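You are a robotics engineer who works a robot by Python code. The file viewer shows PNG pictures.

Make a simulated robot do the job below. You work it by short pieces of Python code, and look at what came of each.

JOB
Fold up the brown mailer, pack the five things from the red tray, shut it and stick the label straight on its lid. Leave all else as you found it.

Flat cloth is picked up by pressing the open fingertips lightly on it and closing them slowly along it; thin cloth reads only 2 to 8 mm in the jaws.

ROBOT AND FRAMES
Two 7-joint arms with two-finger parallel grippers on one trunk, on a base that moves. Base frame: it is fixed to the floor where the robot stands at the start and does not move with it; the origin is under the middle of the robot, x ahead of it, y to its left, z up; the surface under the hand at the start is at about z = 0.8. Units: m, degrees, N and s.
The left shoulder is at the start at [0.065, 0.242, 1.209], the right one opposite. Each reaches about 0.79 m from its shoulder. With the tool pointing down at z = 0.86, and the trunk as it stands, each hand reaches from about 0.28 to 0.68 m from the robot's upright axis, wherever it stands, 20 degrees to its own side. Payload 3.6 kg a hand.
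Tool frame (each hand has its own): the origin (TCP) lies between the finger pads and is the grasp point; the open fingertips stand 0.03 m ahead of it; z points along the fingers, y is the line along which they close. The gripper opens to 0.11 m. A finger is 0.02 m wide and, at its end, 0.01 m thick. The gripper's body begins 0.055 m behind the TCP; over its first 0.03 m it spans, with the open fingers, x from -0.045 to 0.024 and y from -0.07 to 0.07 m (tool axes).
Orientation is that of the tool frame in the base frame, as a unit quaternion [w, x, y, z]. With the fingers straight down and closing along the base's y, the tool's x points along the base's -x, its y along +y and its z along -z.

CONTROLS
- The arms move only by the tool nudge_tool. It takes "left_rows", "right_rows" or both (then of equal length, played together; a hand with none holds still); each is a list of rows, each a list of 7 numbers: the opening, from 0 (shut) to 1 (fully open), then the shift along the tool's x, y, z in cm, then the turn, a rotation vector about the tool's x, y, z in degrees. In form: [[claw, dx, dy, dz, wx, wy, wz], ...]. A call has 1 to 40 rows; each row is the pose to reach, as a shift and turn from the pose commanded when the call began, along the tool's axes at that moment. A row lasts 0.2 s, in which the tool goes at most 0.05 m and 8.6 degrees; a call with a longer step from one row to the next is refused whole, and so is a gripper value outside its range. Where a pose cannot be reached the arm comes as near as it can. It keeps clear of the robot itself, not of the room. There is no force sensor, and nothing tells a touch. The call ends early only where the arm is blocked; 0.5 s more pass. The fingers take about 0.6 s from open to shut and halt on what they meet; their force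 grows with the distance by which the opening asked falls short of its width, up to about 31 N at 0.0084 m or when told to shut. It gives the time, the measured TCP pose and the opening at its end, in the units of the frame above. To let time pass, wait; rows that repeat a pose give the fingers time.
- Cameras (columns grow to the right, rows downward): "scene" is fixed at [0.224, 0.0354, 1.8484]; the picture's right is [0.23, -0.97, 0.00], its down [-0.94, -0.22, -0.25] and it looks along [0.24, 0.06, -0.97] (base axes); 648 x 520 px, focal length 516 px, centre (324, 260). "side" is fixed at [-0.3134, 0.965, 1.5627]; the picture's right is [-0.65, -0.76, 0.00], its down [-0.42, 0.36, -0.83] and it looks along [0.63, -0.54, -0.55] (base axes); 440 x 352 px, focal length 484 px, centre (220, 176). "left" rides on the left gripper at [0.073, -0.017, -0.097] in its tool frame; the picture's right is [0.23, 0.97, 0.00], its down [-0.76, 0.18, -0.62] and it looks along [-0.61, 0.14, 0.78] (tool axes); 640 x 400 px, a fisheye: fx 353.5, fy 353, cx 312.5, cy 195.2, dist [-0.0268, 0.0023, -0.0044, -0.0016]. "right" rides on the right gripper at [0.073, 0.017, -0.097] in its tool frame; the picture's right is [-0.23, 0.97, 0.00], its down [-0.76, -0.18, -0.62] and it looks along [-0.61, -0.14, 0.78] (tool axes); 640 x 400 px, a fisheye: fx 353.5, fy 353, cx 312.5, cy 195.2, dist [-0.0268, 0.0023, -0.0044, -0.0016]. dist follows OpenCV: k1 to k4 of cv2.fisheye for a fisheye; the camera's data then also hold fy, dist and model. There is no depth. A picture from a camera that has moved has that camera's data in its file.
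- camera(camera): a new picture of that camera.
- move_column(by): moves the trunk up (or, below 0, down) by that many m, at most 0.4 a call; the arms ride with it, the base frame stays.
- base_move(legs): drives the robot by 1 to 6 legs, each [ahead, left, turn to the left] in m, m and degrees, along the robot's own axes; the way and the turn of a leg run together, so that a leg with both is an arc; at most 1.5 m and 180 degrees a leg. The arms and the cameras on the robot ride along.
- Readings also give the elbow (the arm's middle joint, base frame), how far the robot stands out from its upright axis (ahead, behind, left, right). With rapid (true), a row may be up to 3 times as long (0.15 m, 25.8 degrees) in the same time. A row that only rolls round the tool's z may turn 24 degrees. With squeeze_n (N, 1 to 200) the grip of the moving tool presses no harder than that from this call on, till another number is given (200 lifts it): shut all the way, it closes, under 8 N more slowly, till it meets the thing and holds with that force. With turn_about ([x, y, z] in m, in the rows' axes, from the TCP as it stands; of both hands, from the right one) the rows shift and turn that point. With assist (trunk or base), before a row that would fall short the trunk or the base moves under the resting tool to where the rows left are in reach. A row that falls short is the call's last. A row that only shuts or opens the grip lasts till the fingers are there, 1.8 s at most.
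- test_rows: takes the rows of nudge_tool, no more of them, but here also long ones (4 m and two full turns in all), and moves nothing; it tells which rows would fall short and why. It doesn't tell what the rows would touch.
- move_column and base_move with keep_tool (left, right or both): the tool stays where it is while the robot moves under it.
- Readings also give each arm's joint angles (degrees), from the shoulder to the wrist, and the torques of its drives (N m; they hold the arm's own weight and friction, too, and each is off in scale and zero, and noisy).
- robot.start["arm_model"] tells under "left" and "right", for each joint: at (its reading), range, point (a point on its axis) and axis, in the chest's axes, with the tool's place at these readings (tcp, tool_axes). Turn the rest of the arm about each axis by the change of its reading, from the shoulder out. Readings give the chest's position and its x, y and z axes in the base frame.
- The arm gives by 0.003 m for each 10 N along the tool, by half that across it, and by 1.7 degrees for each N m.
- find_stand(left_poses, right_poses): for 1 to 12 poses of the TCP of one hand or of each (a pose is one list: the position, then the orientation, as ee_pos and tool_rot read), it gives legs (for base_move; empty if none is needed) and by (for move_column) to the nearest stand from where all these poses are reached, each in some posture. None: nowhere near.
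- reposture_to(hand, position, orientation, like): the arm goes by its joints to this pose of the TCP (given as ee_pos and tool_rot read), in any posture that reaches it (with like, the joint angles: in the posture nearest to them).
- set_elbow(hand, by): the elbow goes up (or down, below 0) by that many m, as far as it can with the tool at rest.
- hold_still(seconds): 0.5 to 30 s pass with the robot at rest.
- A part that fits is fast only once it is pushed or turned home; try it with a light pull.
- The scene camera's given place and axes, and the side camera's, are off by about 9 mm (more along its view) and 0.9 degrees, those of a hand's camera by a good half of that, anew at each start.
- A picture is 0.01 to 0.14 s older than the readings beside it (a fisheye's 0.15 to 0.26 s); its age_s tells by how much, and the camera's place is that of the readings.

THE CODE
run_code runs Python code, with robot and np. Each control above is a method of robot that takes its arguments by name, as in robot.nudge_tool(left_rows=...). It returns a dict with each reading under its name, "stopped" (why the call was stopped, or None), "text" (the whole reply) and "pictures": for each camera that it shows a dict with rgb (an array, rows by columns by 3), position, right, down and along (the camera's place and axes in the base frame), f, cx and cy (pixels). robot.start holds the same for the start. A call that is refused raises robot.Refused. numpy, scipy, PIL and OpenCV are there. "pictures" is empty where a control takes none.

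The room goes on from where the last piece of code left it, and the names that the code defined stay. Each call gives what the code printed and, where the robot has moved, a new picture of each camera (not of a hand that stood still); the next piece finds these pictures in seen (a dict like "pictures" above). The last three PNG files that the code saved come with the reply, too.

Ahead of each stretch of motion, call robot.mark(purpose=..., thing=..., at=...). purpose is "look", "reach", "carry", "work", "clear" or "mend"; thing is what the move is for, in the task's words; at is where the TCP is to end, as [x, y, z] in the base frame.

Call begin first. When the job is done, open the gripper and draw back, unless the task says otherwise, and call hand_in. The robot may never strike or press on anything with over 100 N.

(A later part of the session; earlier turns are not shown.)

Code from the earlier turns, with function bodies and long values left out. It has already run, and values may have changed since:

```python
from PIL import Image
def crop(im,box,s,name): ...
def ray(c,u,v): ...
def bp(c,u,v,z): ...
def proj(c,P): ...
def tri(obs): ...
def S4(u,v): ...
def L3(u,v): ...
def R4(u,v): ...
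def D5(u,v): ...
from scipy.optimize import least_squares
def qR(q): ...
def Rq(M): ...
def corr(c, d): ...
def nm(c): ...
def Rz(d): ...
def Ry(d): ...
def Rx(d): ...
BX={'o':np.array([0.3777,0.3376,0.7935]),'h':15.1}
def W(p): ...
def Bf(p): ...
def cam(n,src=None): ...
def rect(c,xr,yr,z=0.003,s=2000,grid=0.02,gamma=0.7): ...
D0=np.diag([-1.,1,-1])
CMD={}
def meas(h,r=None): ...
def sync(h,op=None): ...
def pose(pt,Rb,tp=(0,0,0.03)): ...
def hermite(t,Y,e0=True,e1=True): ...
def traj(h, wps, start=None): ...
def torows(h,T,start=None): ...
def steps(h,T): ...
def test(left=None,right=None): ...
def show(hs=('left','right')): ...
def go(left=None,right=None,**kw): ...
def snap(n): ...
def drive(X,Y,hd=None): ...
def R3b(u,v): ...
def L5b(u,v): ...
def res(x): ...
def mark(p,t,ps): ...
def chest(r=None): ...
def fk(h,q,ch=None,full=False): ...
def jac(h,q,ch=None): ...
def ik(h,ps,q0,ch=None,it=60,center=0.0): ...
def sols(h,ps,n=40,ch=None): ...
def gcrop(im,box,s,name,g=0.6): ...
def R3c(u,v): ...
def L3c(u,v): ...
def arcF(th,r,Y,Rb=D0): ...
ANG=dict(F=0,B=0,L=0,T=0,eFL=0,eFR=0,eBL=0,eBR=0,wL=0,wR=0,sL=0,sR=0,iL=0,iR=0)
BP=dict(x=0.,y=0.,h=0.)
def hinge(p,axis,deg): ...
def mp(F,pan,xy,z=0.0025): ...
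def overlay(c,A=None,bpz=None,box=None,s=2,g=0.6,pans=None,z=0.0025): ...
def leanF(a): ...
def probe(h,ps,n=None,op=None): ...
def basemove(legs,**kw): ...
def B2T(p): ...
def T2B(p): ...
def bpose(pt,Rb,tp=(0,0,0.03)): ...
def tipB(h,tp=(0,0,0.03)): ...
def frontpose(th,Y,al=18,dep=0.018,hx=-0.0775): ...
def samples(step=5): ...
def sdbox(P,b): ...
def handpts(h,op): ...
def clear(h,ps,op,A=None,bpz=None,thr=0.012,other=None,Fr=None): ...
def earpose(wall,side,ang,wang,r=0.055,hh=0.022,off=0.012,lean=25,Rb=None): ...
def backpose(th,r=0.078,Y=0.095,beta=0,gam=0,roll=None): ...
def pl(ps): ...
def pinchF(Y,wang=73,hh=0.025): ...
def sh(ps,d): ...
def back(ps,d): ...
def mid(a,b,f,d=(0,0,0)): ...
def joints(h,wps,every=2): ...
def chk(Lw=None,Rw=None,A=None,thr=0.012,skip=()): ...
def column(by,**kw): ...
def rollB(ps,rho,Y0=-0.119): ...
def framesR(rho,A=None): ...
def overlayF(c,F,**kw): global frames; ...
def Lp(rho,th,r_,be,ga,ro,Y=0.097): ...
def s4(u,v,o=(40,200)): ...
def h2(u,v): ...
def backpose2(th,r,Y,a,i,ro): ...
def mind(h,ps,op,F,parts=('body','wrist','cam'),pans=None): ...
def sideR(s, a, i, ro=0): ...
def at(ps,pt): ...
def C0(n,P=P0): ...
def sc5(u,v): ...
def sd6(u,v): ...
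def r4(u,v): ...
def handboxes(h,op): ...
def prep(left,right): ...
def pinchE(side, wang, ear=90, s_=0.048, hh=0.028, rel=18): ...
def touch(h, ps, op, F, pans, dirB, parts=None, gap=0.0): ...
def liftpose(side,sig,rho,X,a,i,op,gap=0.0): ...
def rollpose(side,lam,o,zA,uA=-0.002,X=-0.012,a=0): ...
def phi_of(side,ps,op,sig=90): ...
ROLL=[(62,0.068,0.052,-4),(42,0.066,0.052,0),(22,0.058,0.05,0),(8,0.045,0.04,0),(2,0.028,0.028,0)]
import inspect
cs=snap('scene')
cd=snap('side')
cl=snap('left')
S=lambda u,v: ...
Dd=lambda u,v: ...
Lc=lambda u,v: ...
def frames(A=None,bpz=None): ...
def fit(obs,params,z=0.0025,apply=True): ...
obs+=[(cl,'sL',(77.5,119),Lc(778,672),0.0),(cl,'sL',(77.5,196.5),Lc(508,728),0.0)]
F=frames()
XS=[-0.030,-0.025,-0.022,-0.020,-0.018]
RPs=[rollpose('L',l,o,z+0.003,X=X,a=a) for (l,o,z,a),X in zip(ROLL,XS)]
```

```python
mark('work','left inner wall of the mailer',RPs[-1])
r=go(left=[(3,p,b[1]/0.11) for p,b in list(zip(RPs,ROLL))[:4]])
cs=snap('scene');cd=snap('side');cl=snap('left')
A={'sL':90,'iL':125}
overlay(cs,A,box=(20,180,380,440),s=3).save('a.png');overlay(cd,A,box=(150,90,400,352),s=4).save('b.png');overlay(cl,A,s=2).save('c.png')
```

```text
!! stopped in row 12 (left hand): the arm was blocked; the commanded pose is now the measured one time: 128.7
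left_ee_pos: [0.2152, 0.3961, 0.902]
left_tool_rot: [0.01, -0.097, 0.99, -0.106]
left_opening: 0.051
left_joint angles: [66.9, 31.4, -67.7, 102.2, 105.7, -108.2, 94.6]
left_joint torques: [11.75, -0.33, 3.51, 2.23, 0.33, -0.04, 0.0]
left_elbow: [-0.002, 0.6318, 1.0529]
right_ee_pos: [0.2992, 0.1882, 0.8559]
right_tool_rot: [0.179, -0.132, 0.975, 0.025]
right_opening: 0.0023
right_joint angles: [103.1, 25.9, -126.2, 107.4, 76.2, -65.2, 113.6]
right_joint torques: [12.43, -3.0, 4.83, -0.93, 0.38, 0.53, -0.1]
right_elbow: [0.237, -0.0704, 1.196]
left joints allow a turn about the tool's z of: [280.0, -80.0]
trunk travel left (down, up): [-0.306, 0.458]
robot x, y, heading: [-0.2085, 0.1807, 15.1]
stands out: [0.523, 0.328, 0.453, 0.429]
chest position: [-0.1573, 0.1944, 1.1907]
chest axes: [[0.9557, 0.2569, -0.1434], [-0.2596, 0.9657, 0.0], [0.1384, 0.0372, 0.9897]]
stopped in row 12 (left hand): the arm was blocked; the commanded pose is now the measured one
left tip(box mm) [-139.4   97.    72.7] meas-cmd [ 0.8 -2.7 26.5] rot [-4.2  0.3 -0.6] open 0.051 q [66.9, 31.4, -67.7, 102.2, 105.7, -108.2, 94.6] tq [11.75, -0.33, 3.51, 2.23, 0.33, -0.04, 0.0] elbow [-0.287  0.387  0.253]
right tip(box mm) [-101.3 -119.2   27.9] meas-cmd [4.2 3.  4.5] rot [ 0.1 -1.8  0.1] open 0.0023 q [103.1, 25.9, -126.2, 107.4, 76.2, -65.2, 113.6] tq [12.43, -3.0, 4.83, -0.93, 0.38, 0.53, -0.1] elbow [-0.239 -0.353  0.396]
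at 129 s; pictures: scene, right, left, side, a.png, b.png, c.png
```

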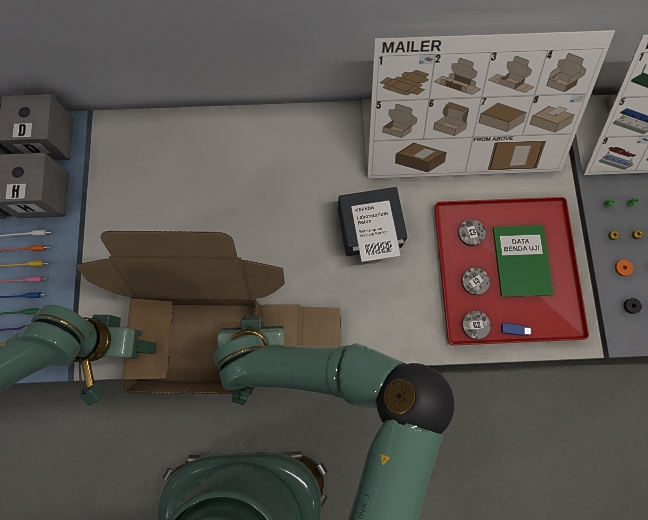

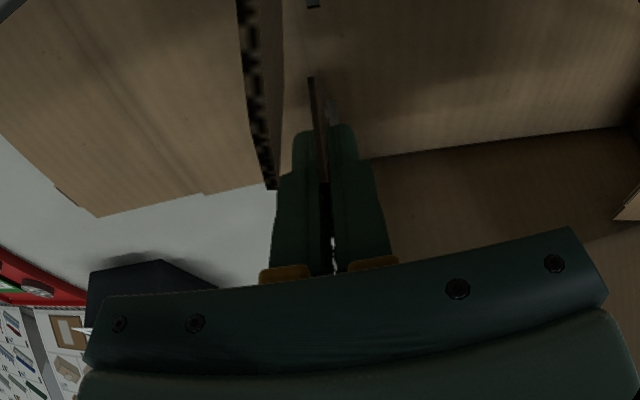

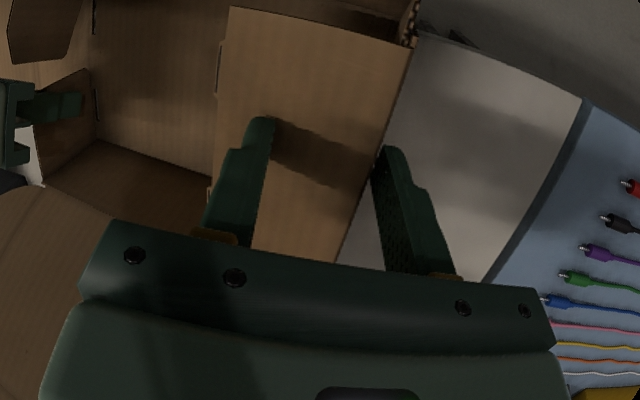

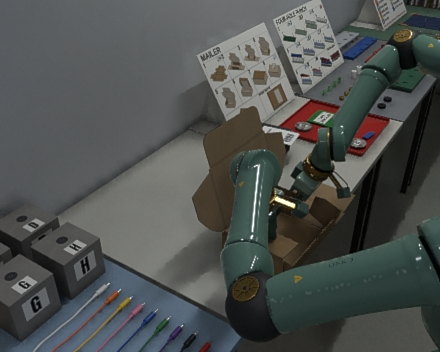

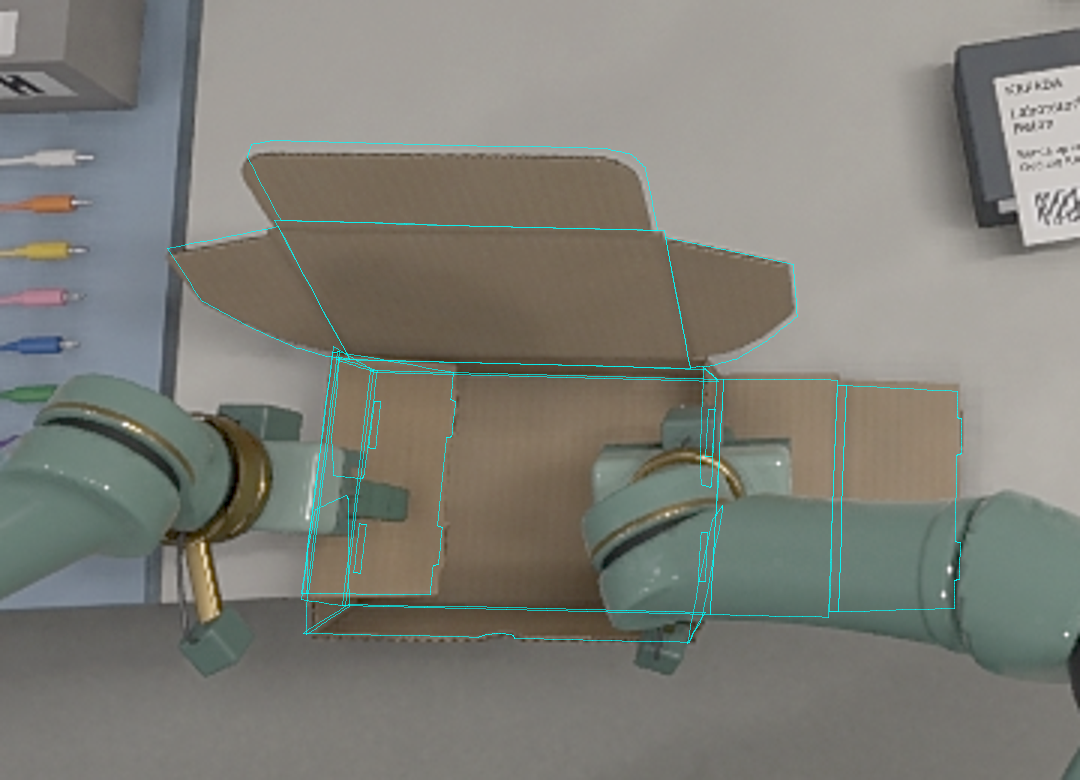

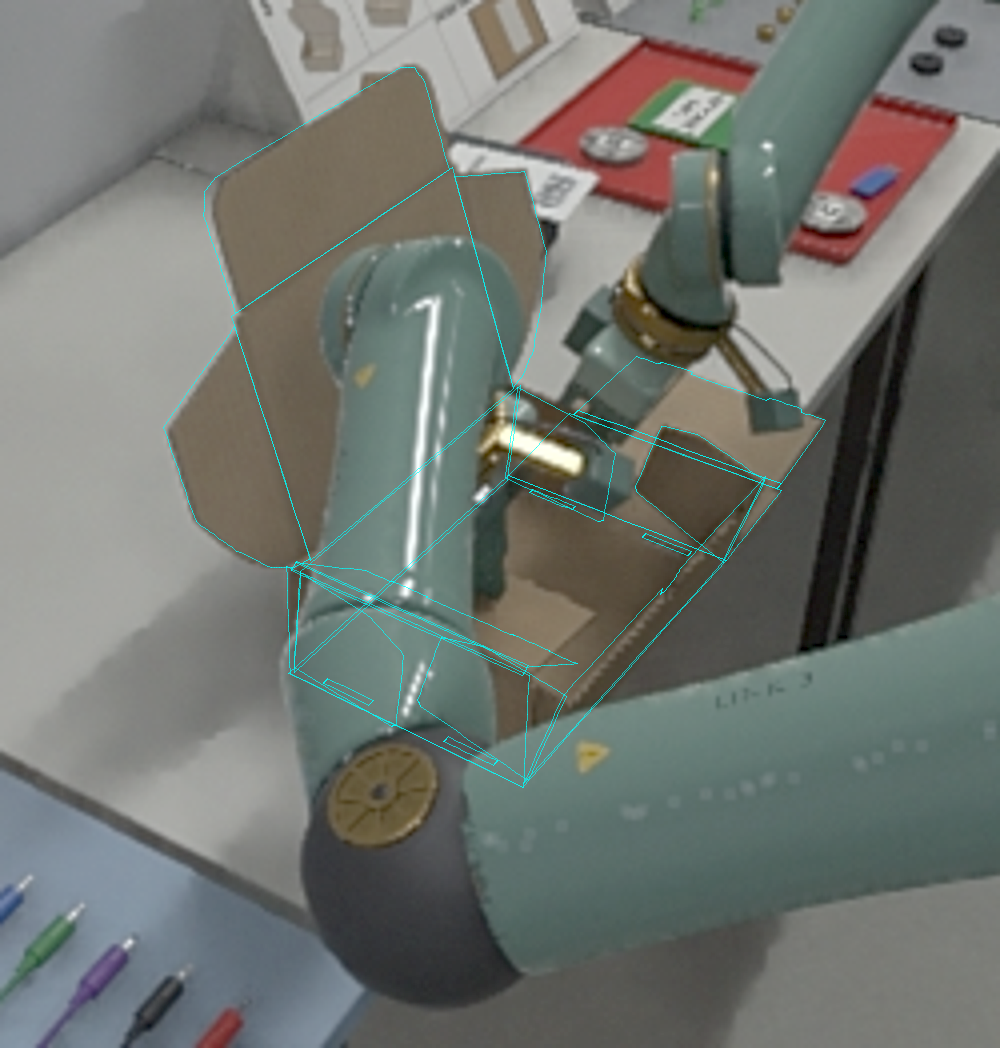

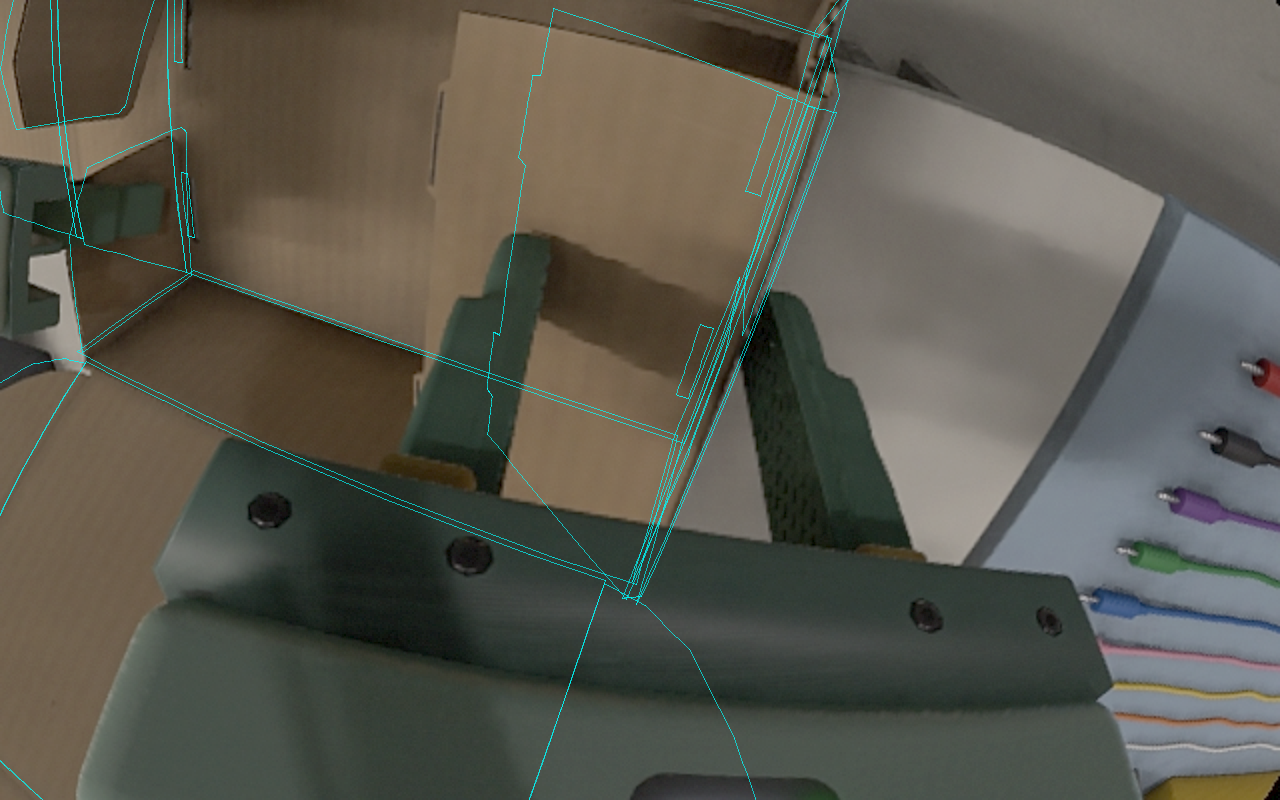

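```python
crr=snap('right')
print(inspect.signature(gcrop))
def gc(c,box,s,name,g=0.55):
    I=Image.fromarray(c['rgb']).crop(box);I=I.resize((I.width*s,I.height*s),Image.BICUBIC);Image.fromarray((255*(np.array(I)/255.)**g).astype(np.uint8)).save(name)
gc(cs,(105,280,215,405),9,'a.png');gc(crr,(500,90,640,260),6,'b.png',0.45);gc(cl,(190,0,450,270),4,'c.png')
```

```text
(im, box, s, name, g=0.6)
at 129 s; pictures: a.png, b.png, c.png
```

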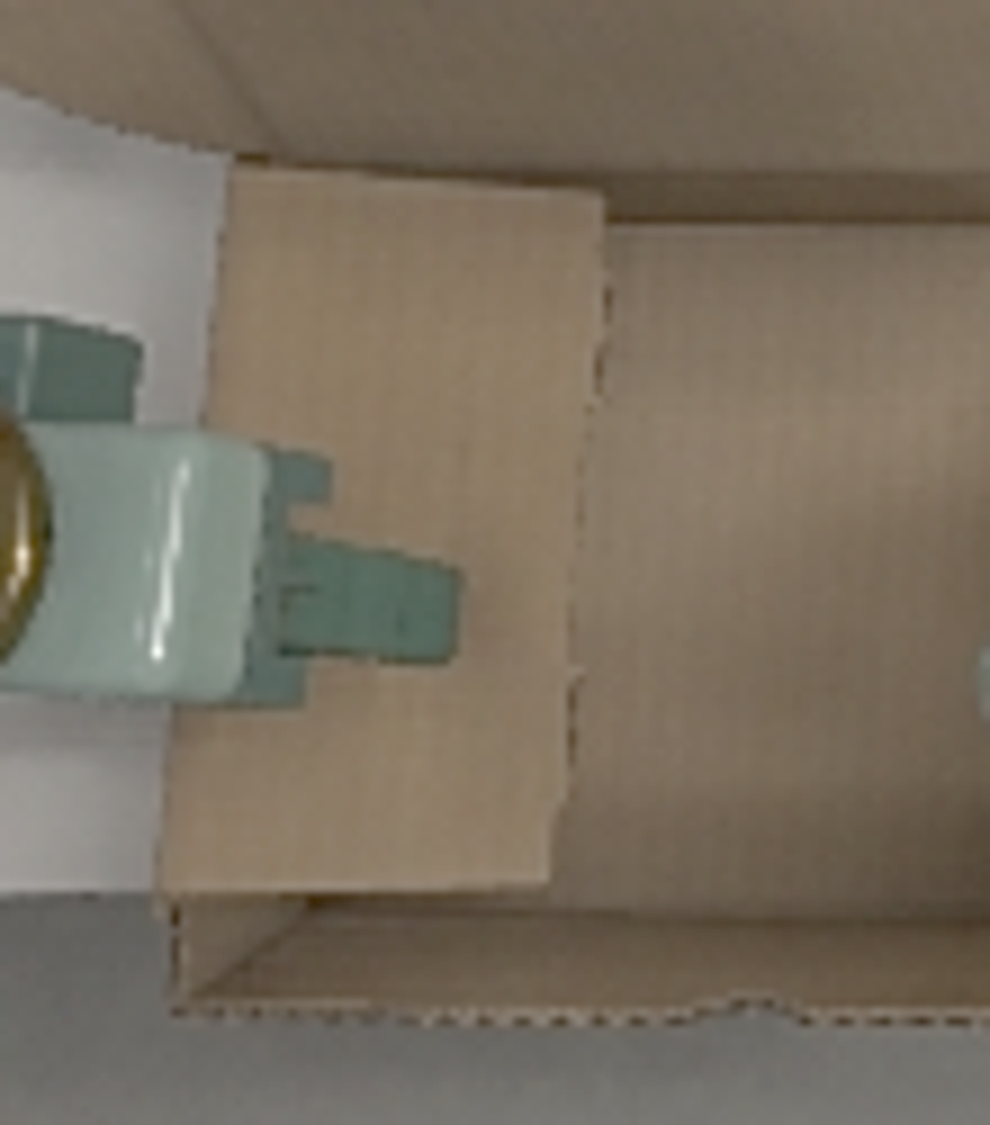

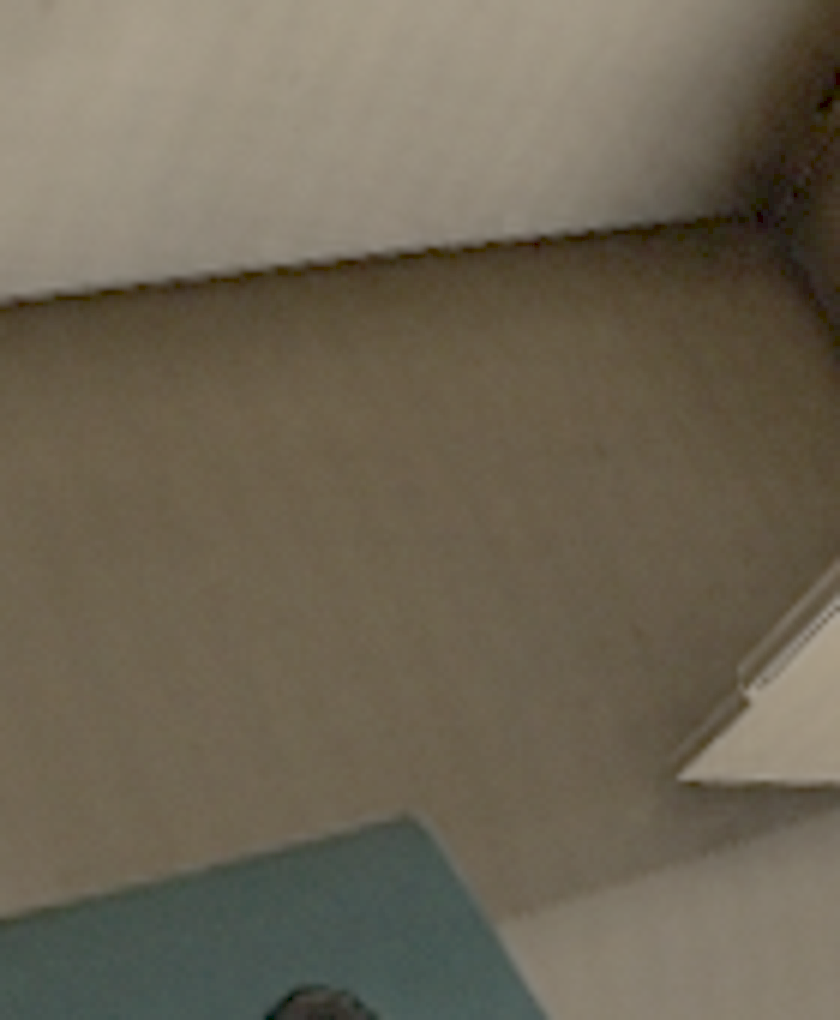

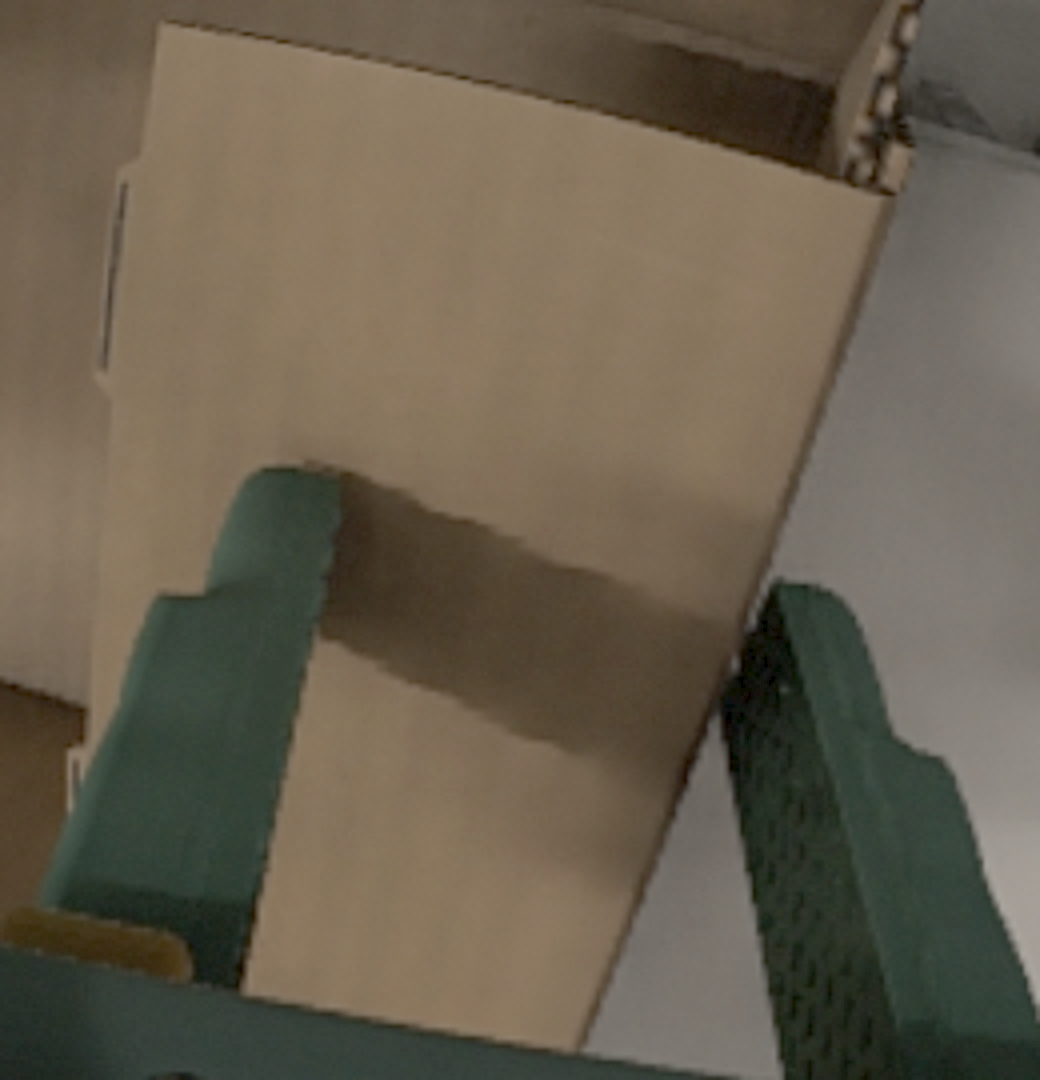

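```python
sync('left',0.049/0.11);sync('right',0.0)
gc(cs,(60,215,350,410),4,'a.png');gc(cd,(180,100,370,300),6,'b.png');gc(crr,(0,0,640,400),2,'c.png')
```

```text
at 129 s; pictures: a.png, b.png, c.png
```

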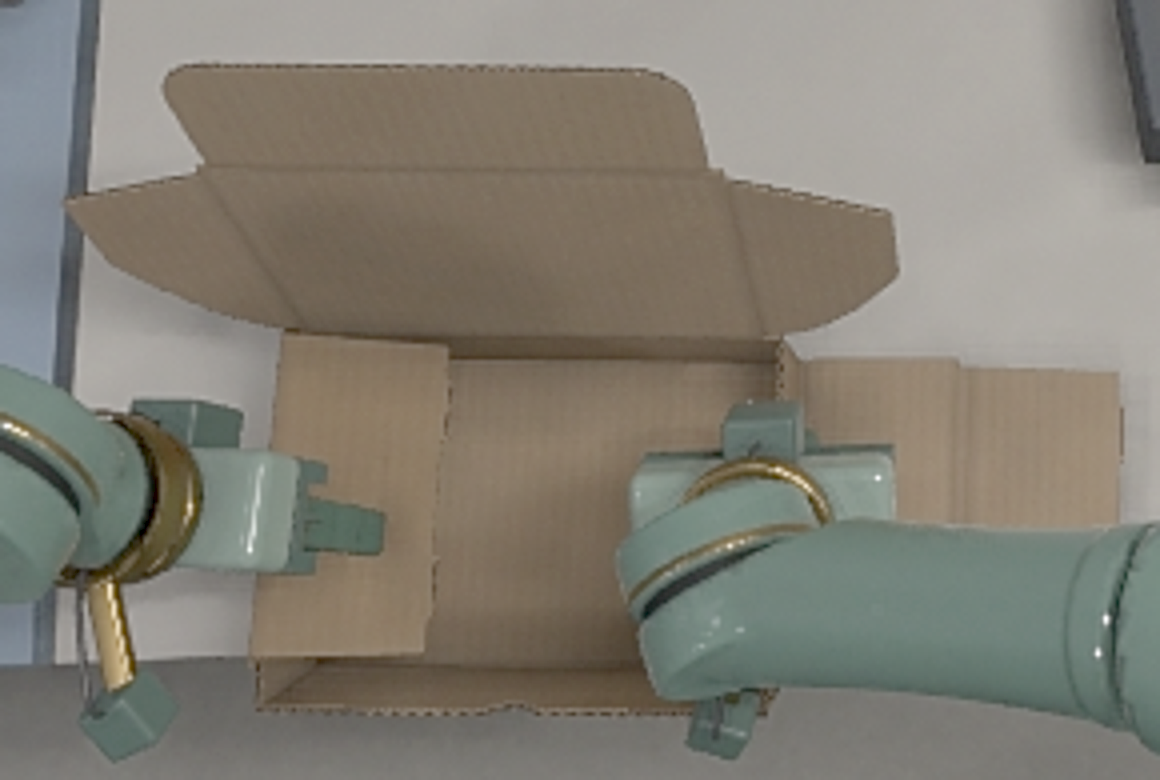

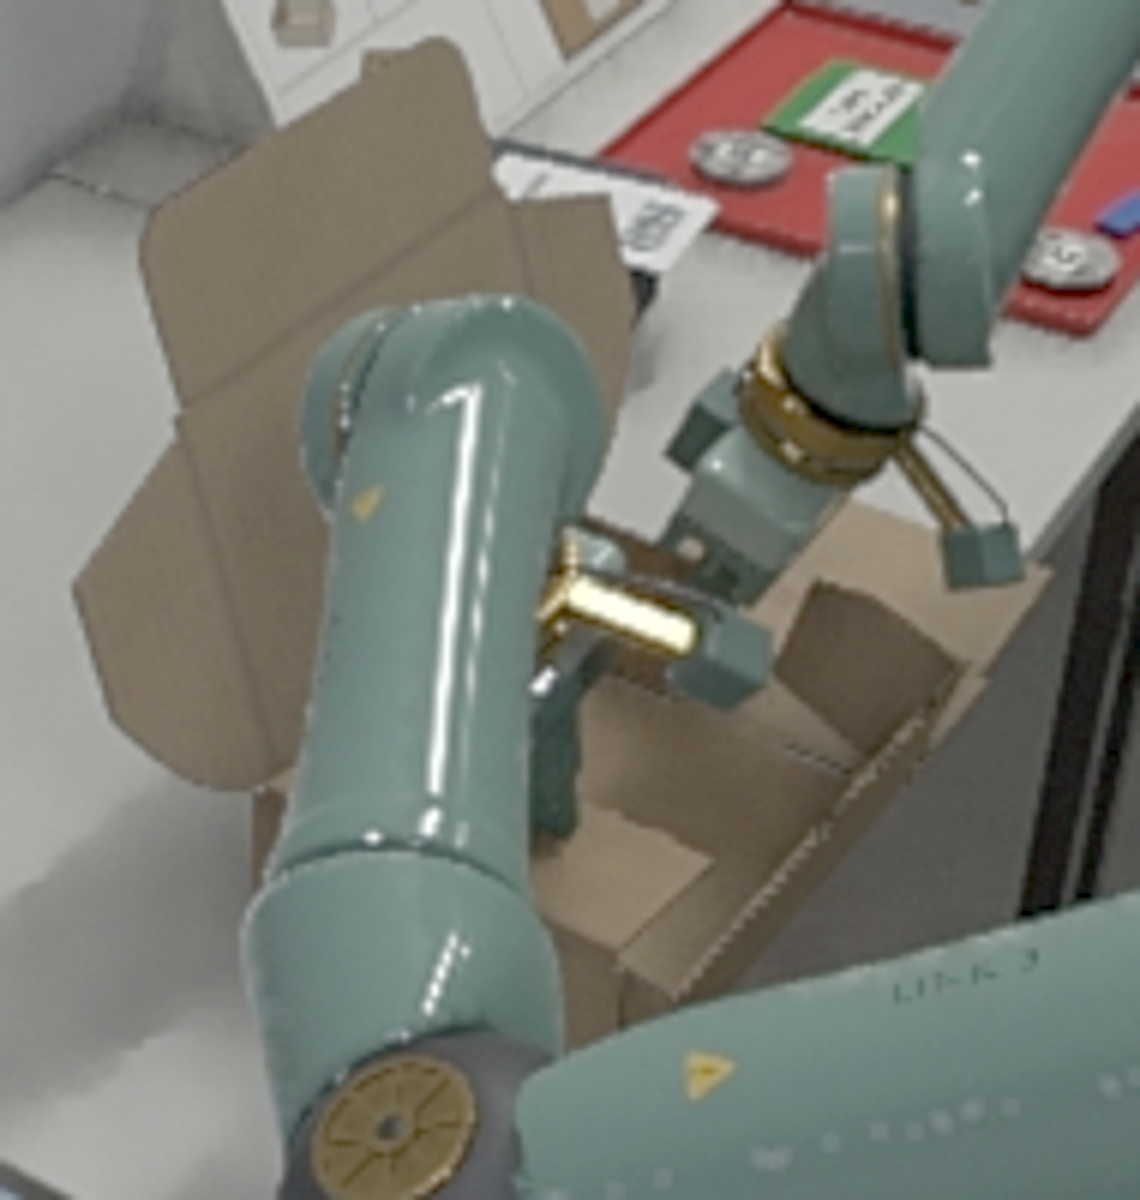

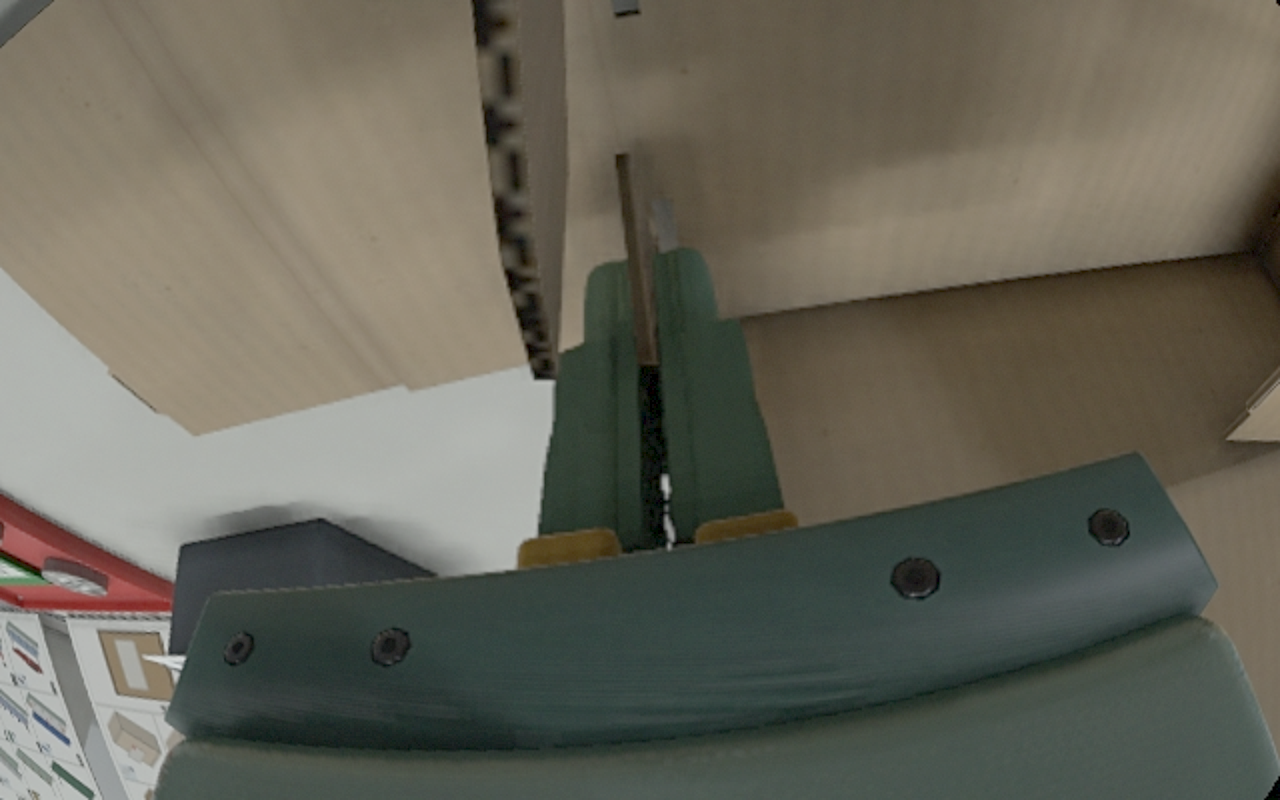

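```python
Rc=lambda u,v:(u/2-.5,v/2-.5);Lc4=lambda u,v:(190+u/4-.5,v/4-.5)
obs=[(cs,'wL',(274,176),S(66,202)),(cs,'wR',(274,-176),S(892,212)),(cs,'wR',(219,-176),S(899,272)),(cs,'iR',(70.5,-277.3),S(1118,373)),(cs,'sR',(77.5,-196.5),S(960,359)),
(cs,'iL',(-70.5,277.3),S(424,653),0),(cs,'iL',(70.5,277.3),S(448,347),0),(cs,'F',(-153.5,115.5),S(259,709)),(cs,'F',(-153.5,-115.5),S(766,712)),
(cd,'wL',(274,176),Dd(74,588)),(cd,'iR',(-70.5,-277.3),Dd(1052,568)),(cd,'iL',(-70.5,277.3),Dd(714,859),0),(cd,'F',(-153.5,-115.5),Dd(963,662)),(cd,'eFR',(-136,-188),Dd(818,582)),(cd,'eFR',(-83,-188),Dd(775,668)),
(cl,'iL',(-70.5,277.3),Lc4(163,22),0),(cl,'sL',(-77.5,196.5),Lc4(915,150),0),
(crr,'iR',(70.5,-277.3),Rc(195,435)),(crr,'sR',(77.5,-196.5),Rc(412,391)),(crr,'iL',(70.5,277.3),Rc(1229,439),0),(crr,'eBR',(81,-188),Rc(623,155),0.00125),(crr,'eBR',(136,-188),Rc(648,365),0.00125),(crr,'eFR',(-136,-188),Rc(545,379),0.00125)]
ANG['iL']=100
fit(obs,['x','y','h','z','p','r','sL','iL','F','L','B','sR','eFR','eBR'])
overlay(cs,box=(20,180,380,440),s=3).save('a.png');overlay(crr,s=2).save('b.png');overlay(cl,s=2).save('c.png')
print(np.round(Bf(meas('right')[0]),4))
for n,R in (('camRight',Rz(90)@D0),('camLeft',Rz(-90)@D0)):
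    print(n,np.round(R[:,0],2)); probe('right',[bpose([0,-0.123,0.10],R),bpose([0,-0.123,0.068],R)])
```

```text
{'x': -123.2, 'y': -2.3, 'h': -2.5, 'z': 1.2, 'p': -0.6, 'r': -0.1, 'sL': 88.7, 'iL': 102.6, 'F': 74.7, 'L': -19.2, 'B': 91.0, 'sR': 3.4, 'eFR': 80.6, 'eBR': 88.3} res [-2.5  0.3  0.  -0.6  0.3  0.2  0.4 -0.9 -0.2 -0.9  0.5 -0.2  0.3  0.1 -0.5  0.   0.2  0.3 -0.1 -0.2 -1.   1.1 -0.7  1.   0.4  0.1 -1.1 -0.2 -1.2 -0.1 -1.6
 -1.3  7.   0.7  1.  -0.3 -1.4  2.9 -1.7 -0.1 -0.6 -2.4  0.3  0.3 -0.1 -0.2]
[-0.112  -0.1193  0.0559]
camRight [-0. -1.  0.]
Traceback (most recent call last):
  File "code83", line 12, in <module>
    print(n,np.round(R[:,0],2)); probe('right',[bpose([0,-0.123,0.10],R),bpose([0,-0.123,0.068],R)])
                                                ~~~~~^^^^^^^^^^^^^^^^^^^
  File "code25", line 4, in bpose
    def bpose(pt,Rb,tp=(0,0,0.03)): return pose(B2T(pt),Rz(BP['h'])@Rb,tp)
                                                ~~~^^^^
  File "code25", line 2, in B2T
    def B2T(p): return np.asarray(p,float)@Rz(BP['h']).T+[BP['x'],BP['y'],0]
                                           ~~^^^^^^^^^
  File "code5", line 3, in Rz
    def Rz(d): return R.from_euler('z',d,degrees=True).as_matrix()
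                      ^^^^^^^^^^^^
AttributeError: 'numpy.ndarray' object has no attribute 'from_euler'
at 129 s; pictures: a.png, b.png, c.png
```

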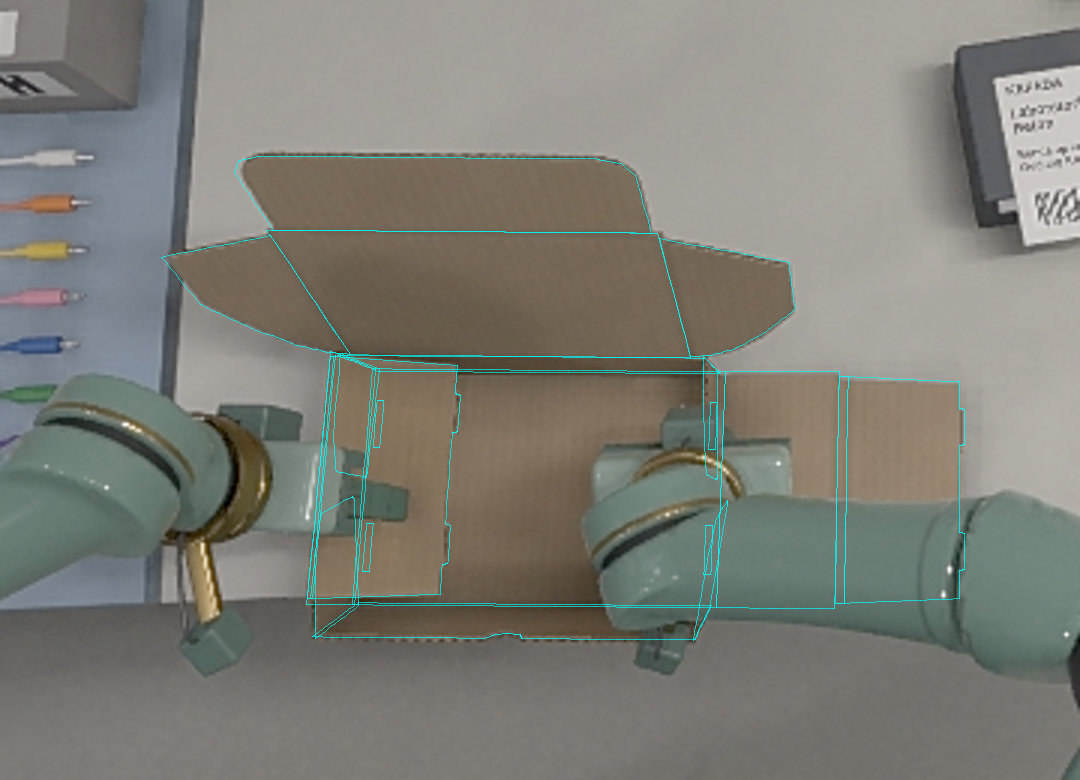

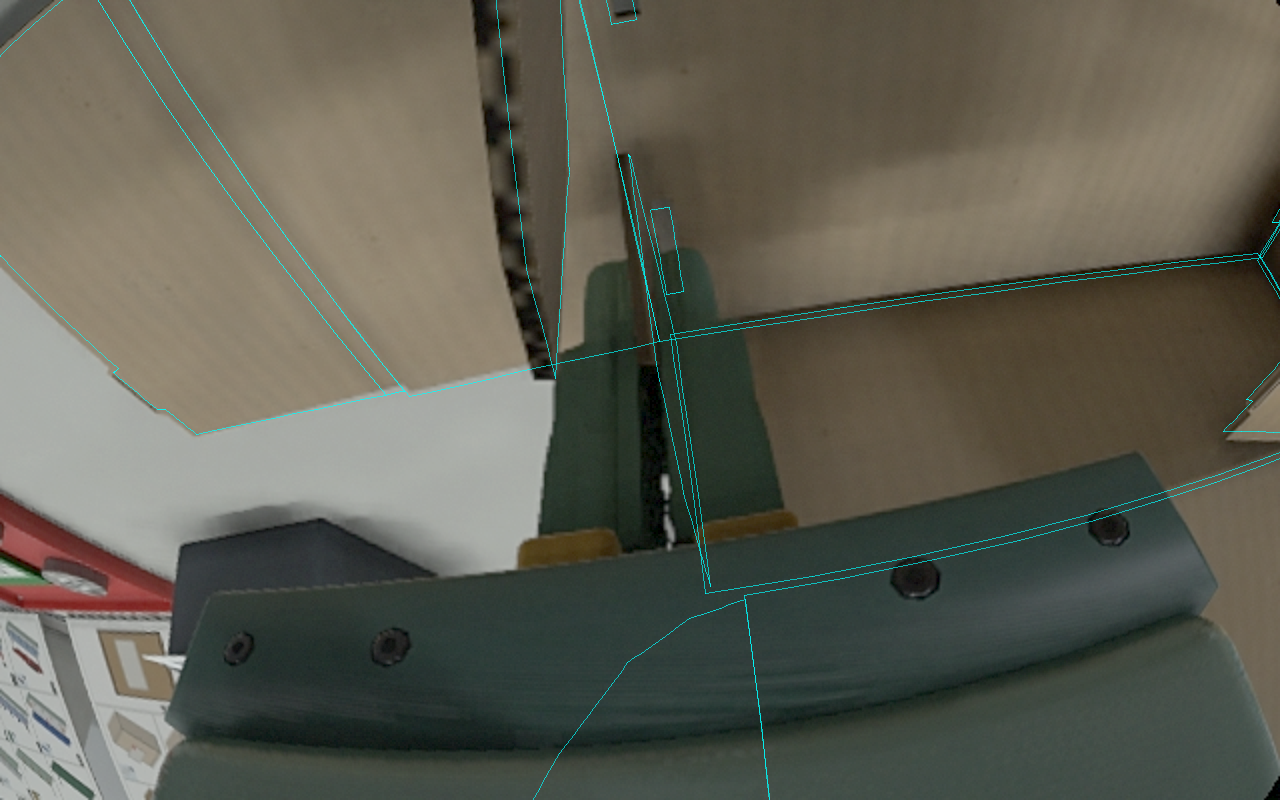

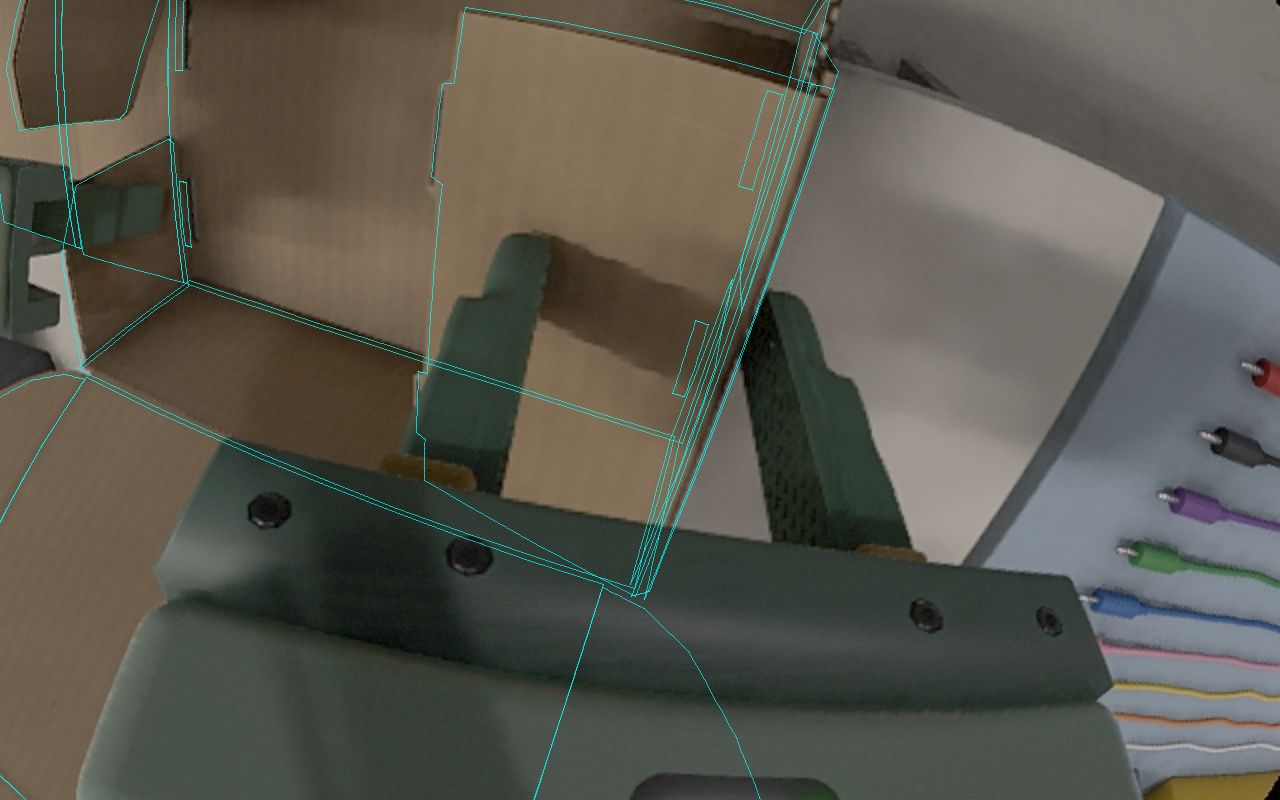

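```python
from scipy.spatial.transform import Rotation as R
import types
used=set()
def names(co):
    s=set(co.co_names)
    for c in co.co_consts:
        if isinstance(c,types.CodeType): s|=names(c)
    return s
for k,v in list(globals().items()):
    if isinstance(v,types.FunctionType) and v.__globals__ is globals(): used|=names(v.__code__)
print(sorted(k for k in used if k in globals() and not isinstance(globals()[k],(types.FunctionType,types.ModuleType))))
BP.update(z=0,p=0,r=0);ANG['sR']=0
for n,Rr in (('camRight',Rz(90)@D0),('camLeft',Rz(-90)@D0)):
    print(n,np.round(Rr[:,0],2)); probe('right',[bpose([0,-0.123,0.10],Rr),bpose([0,-0.123,0.068],Rr)])
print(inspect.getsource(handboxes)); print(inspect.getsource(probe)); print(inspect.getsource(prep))
print(robot.start['arm_model']['right'])
```

```text
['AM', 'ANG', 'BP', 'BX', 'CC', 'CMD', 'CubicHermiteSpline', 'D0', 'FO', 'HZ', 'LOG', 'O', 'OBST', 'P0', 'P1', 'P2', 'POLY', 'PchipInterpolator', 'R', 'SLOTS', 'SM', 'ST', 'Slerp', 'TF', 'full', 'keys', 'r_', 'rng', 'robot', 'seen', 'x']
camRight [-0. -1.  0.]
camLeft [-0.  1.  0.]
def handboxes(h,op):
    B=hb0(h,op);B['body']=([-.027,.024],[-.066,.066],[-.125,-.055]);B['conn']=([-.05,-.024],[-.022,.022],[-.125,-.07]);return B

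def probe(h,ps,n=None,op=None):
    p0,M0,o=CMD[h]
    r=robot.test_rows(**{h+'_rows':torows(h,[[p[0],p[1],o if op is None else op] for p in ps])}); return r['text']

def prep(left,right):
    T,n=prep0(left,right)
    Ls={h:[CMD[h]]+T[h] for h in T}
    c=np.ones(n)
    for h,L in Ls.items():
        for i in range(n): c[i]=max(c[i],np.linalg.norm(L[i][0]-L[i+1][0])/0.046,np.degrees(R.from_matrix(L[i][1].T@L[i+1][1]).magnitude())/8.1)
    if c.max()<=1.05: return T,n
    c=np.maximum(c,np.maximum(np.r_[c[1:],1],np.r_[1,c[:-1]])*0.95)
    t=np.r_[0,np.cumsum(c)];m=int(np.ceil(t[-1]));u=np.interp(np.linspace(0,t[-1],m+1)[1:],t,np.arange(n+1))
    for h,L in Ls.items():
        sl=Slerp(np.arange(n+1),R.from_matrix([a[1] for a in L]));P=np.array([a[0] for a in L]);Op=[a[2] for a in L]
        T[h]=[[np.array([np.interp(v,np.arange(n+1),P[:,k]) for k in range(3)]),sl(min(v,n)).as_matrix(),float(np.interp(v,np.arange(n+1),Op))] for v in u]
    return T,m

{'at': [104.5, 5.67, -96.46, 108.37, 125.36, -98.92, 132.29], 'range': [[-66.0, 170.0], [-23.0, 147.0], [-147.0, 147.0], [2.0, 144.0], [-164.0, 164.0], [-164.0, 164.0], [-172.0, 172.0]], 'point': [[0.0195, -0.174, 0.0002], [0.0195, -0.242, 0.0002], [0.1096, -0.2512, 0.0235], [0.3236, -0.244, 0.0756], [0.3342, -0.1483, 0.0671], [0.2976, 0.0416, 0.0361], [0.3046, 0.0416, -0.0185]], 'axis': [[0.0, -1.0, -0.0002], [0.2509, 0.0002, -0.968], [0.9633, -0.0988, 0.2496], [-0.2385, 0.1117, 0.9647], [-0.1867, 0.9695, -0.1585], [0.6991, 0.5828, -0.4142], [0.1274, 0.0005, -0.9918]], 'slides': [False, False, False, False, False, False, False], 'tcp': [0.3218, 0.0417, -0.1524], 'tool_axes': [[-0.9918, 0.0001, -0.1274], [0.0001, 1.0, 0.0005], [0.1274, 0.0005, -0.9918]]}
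at 129 s; pictures: scene, side
```

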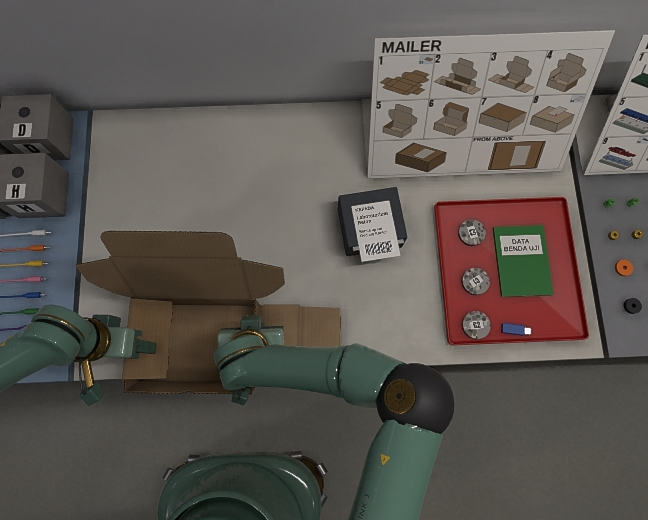

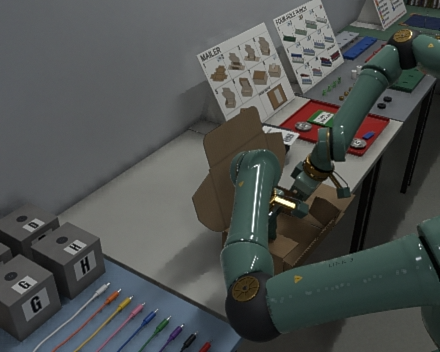

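```python
print(np.round(T2B(Bf(CMD['right'][0]+CMD['right'][1]@[0,0,0.03]))*1000,1))
for sg in (1,-1):
    up1=bpose([0.020,-0.120,0.070],Rz(sg*4)@leanF(12)) 
    print(np.round(Rz(-BX['h'])@CMD['right'][1],2)[:,2],np.round(leanF(12)[:,2],2))
    up2=bpose([0.008,-0.122,0.103],Rz(sg*35)@D0)
    ov=bpose([0.0,-0.123,0.094],Rz(sg*90)@D0)
    Rw=[(1,sh(CMD['right'][:2],[0,0,0.002]),0.16),(2,up1,0.22),(3,up2,0.4),(5,ov,0.87)]
    test(None,Rw)
```

```text
[  26.9 -115.8   27.9]
[ 0.36  0.   -0.93] [ 0.21  0.   -0.98]
right rows 16 max step [0.023 8.026]
every row is in reach
[ 0.36  0.   -0.93] [ 0.21  0.   -0.98]
right rows 16 max step [0.021 7.928]
every row is in reach
at 129 s; pictures: scene, side
```

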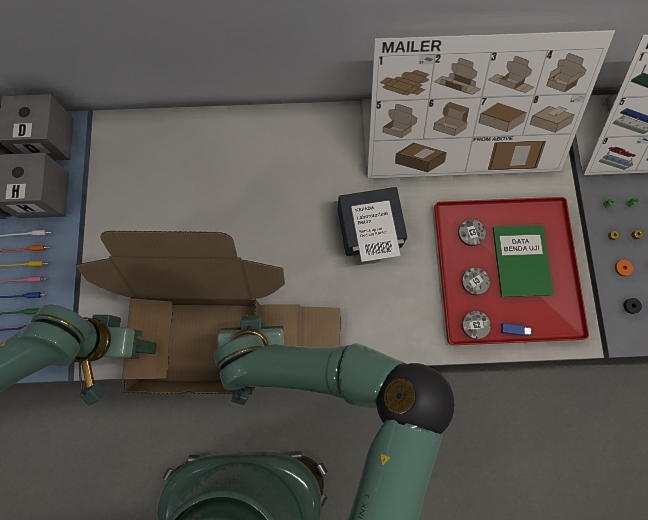

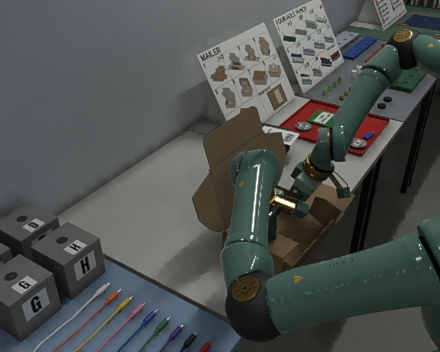

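```python
sg=1
up1=bpose([0.018,-0.119,0.072],Rz(sg*4)@leanF(13)); up2=bpose([0.006,-0.122,0.105],Rz(sg*35)@leanF(3)); ov=bpose([0.0,-0.124,0.094],Rz(sg*90)@D0)
Rw=[(2,sh(CMD['right'][:2],[0,0,0.003]),0.17),(2,up1,0.24),(3,up2,0.4),(5,ov,0.87)]
chk(None,Rw,A={'B':76,'eBR':81},thr=0.006)
print('--');chk(None,Rw,A={'B':90,'eBR':86},thr=0.006)
```

```text
1 right ['f-tip/eBR:-6', 'f-/eBR:-7']
2 right ['f-tip/eBR:-3', 'f-/eBR:-3']
3 right ['f-tip/eBR:0', 'f-/eBR:2']
4 right ['f-tip/eBR:4']
--
1 right ['f-tip/eBR:-0', 'f-/eBR:-0']
2 right ['f-tip/eBR:4', 'f-/eBR:4']
at 129 s; pictures: none, as the robot has not moved
```

```python
mark('mend','front and back walls of the mailer, by their right ears',ov)
r=go(right=Rw)
cs=snap('scene');cd=snap('side');cl=snap('left');crr=snap('right')
A={'B':76,'eBR':81}
overlay(cl,A,s=2).save('a.png');overlay(crr,A,s=2).save('b.png');overlay(cd,A,box=(150,90,400,352),s=4).save('c.png')
```

```text
left tip(box mm) [-137.    96.4   70.5] meas-cmd [ 2.4 -0.6 -2.2] rot [ 0.7 -0.1  0. ] open 0.0479 q [66.8, 31.1, -68.1, 101.9, 105.1, -108.3, 94.7] tq [13.09, 0.39, 5.04, 2.28, 0.09, 0.01, 0.03] elbow [-0.286  0.385  0.257]
right tip(box mm) [-130.3 -126.3   92.2] meas-cmd [-1.8 -0.  -1.8] rot [0.2 0.9 0.2] open 0.0953 q [103.1, 30.7, -110.6, 100.8, 116.5, -85.0, 5.7] tq [16.13, -1.39, 5.9, -1.91, -0.14, 0.13, -0.11] elbow [-0.25  -0.374  0.405]
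at 134 s; pictures: scene, right, side, a.png, b.png, c.png
```

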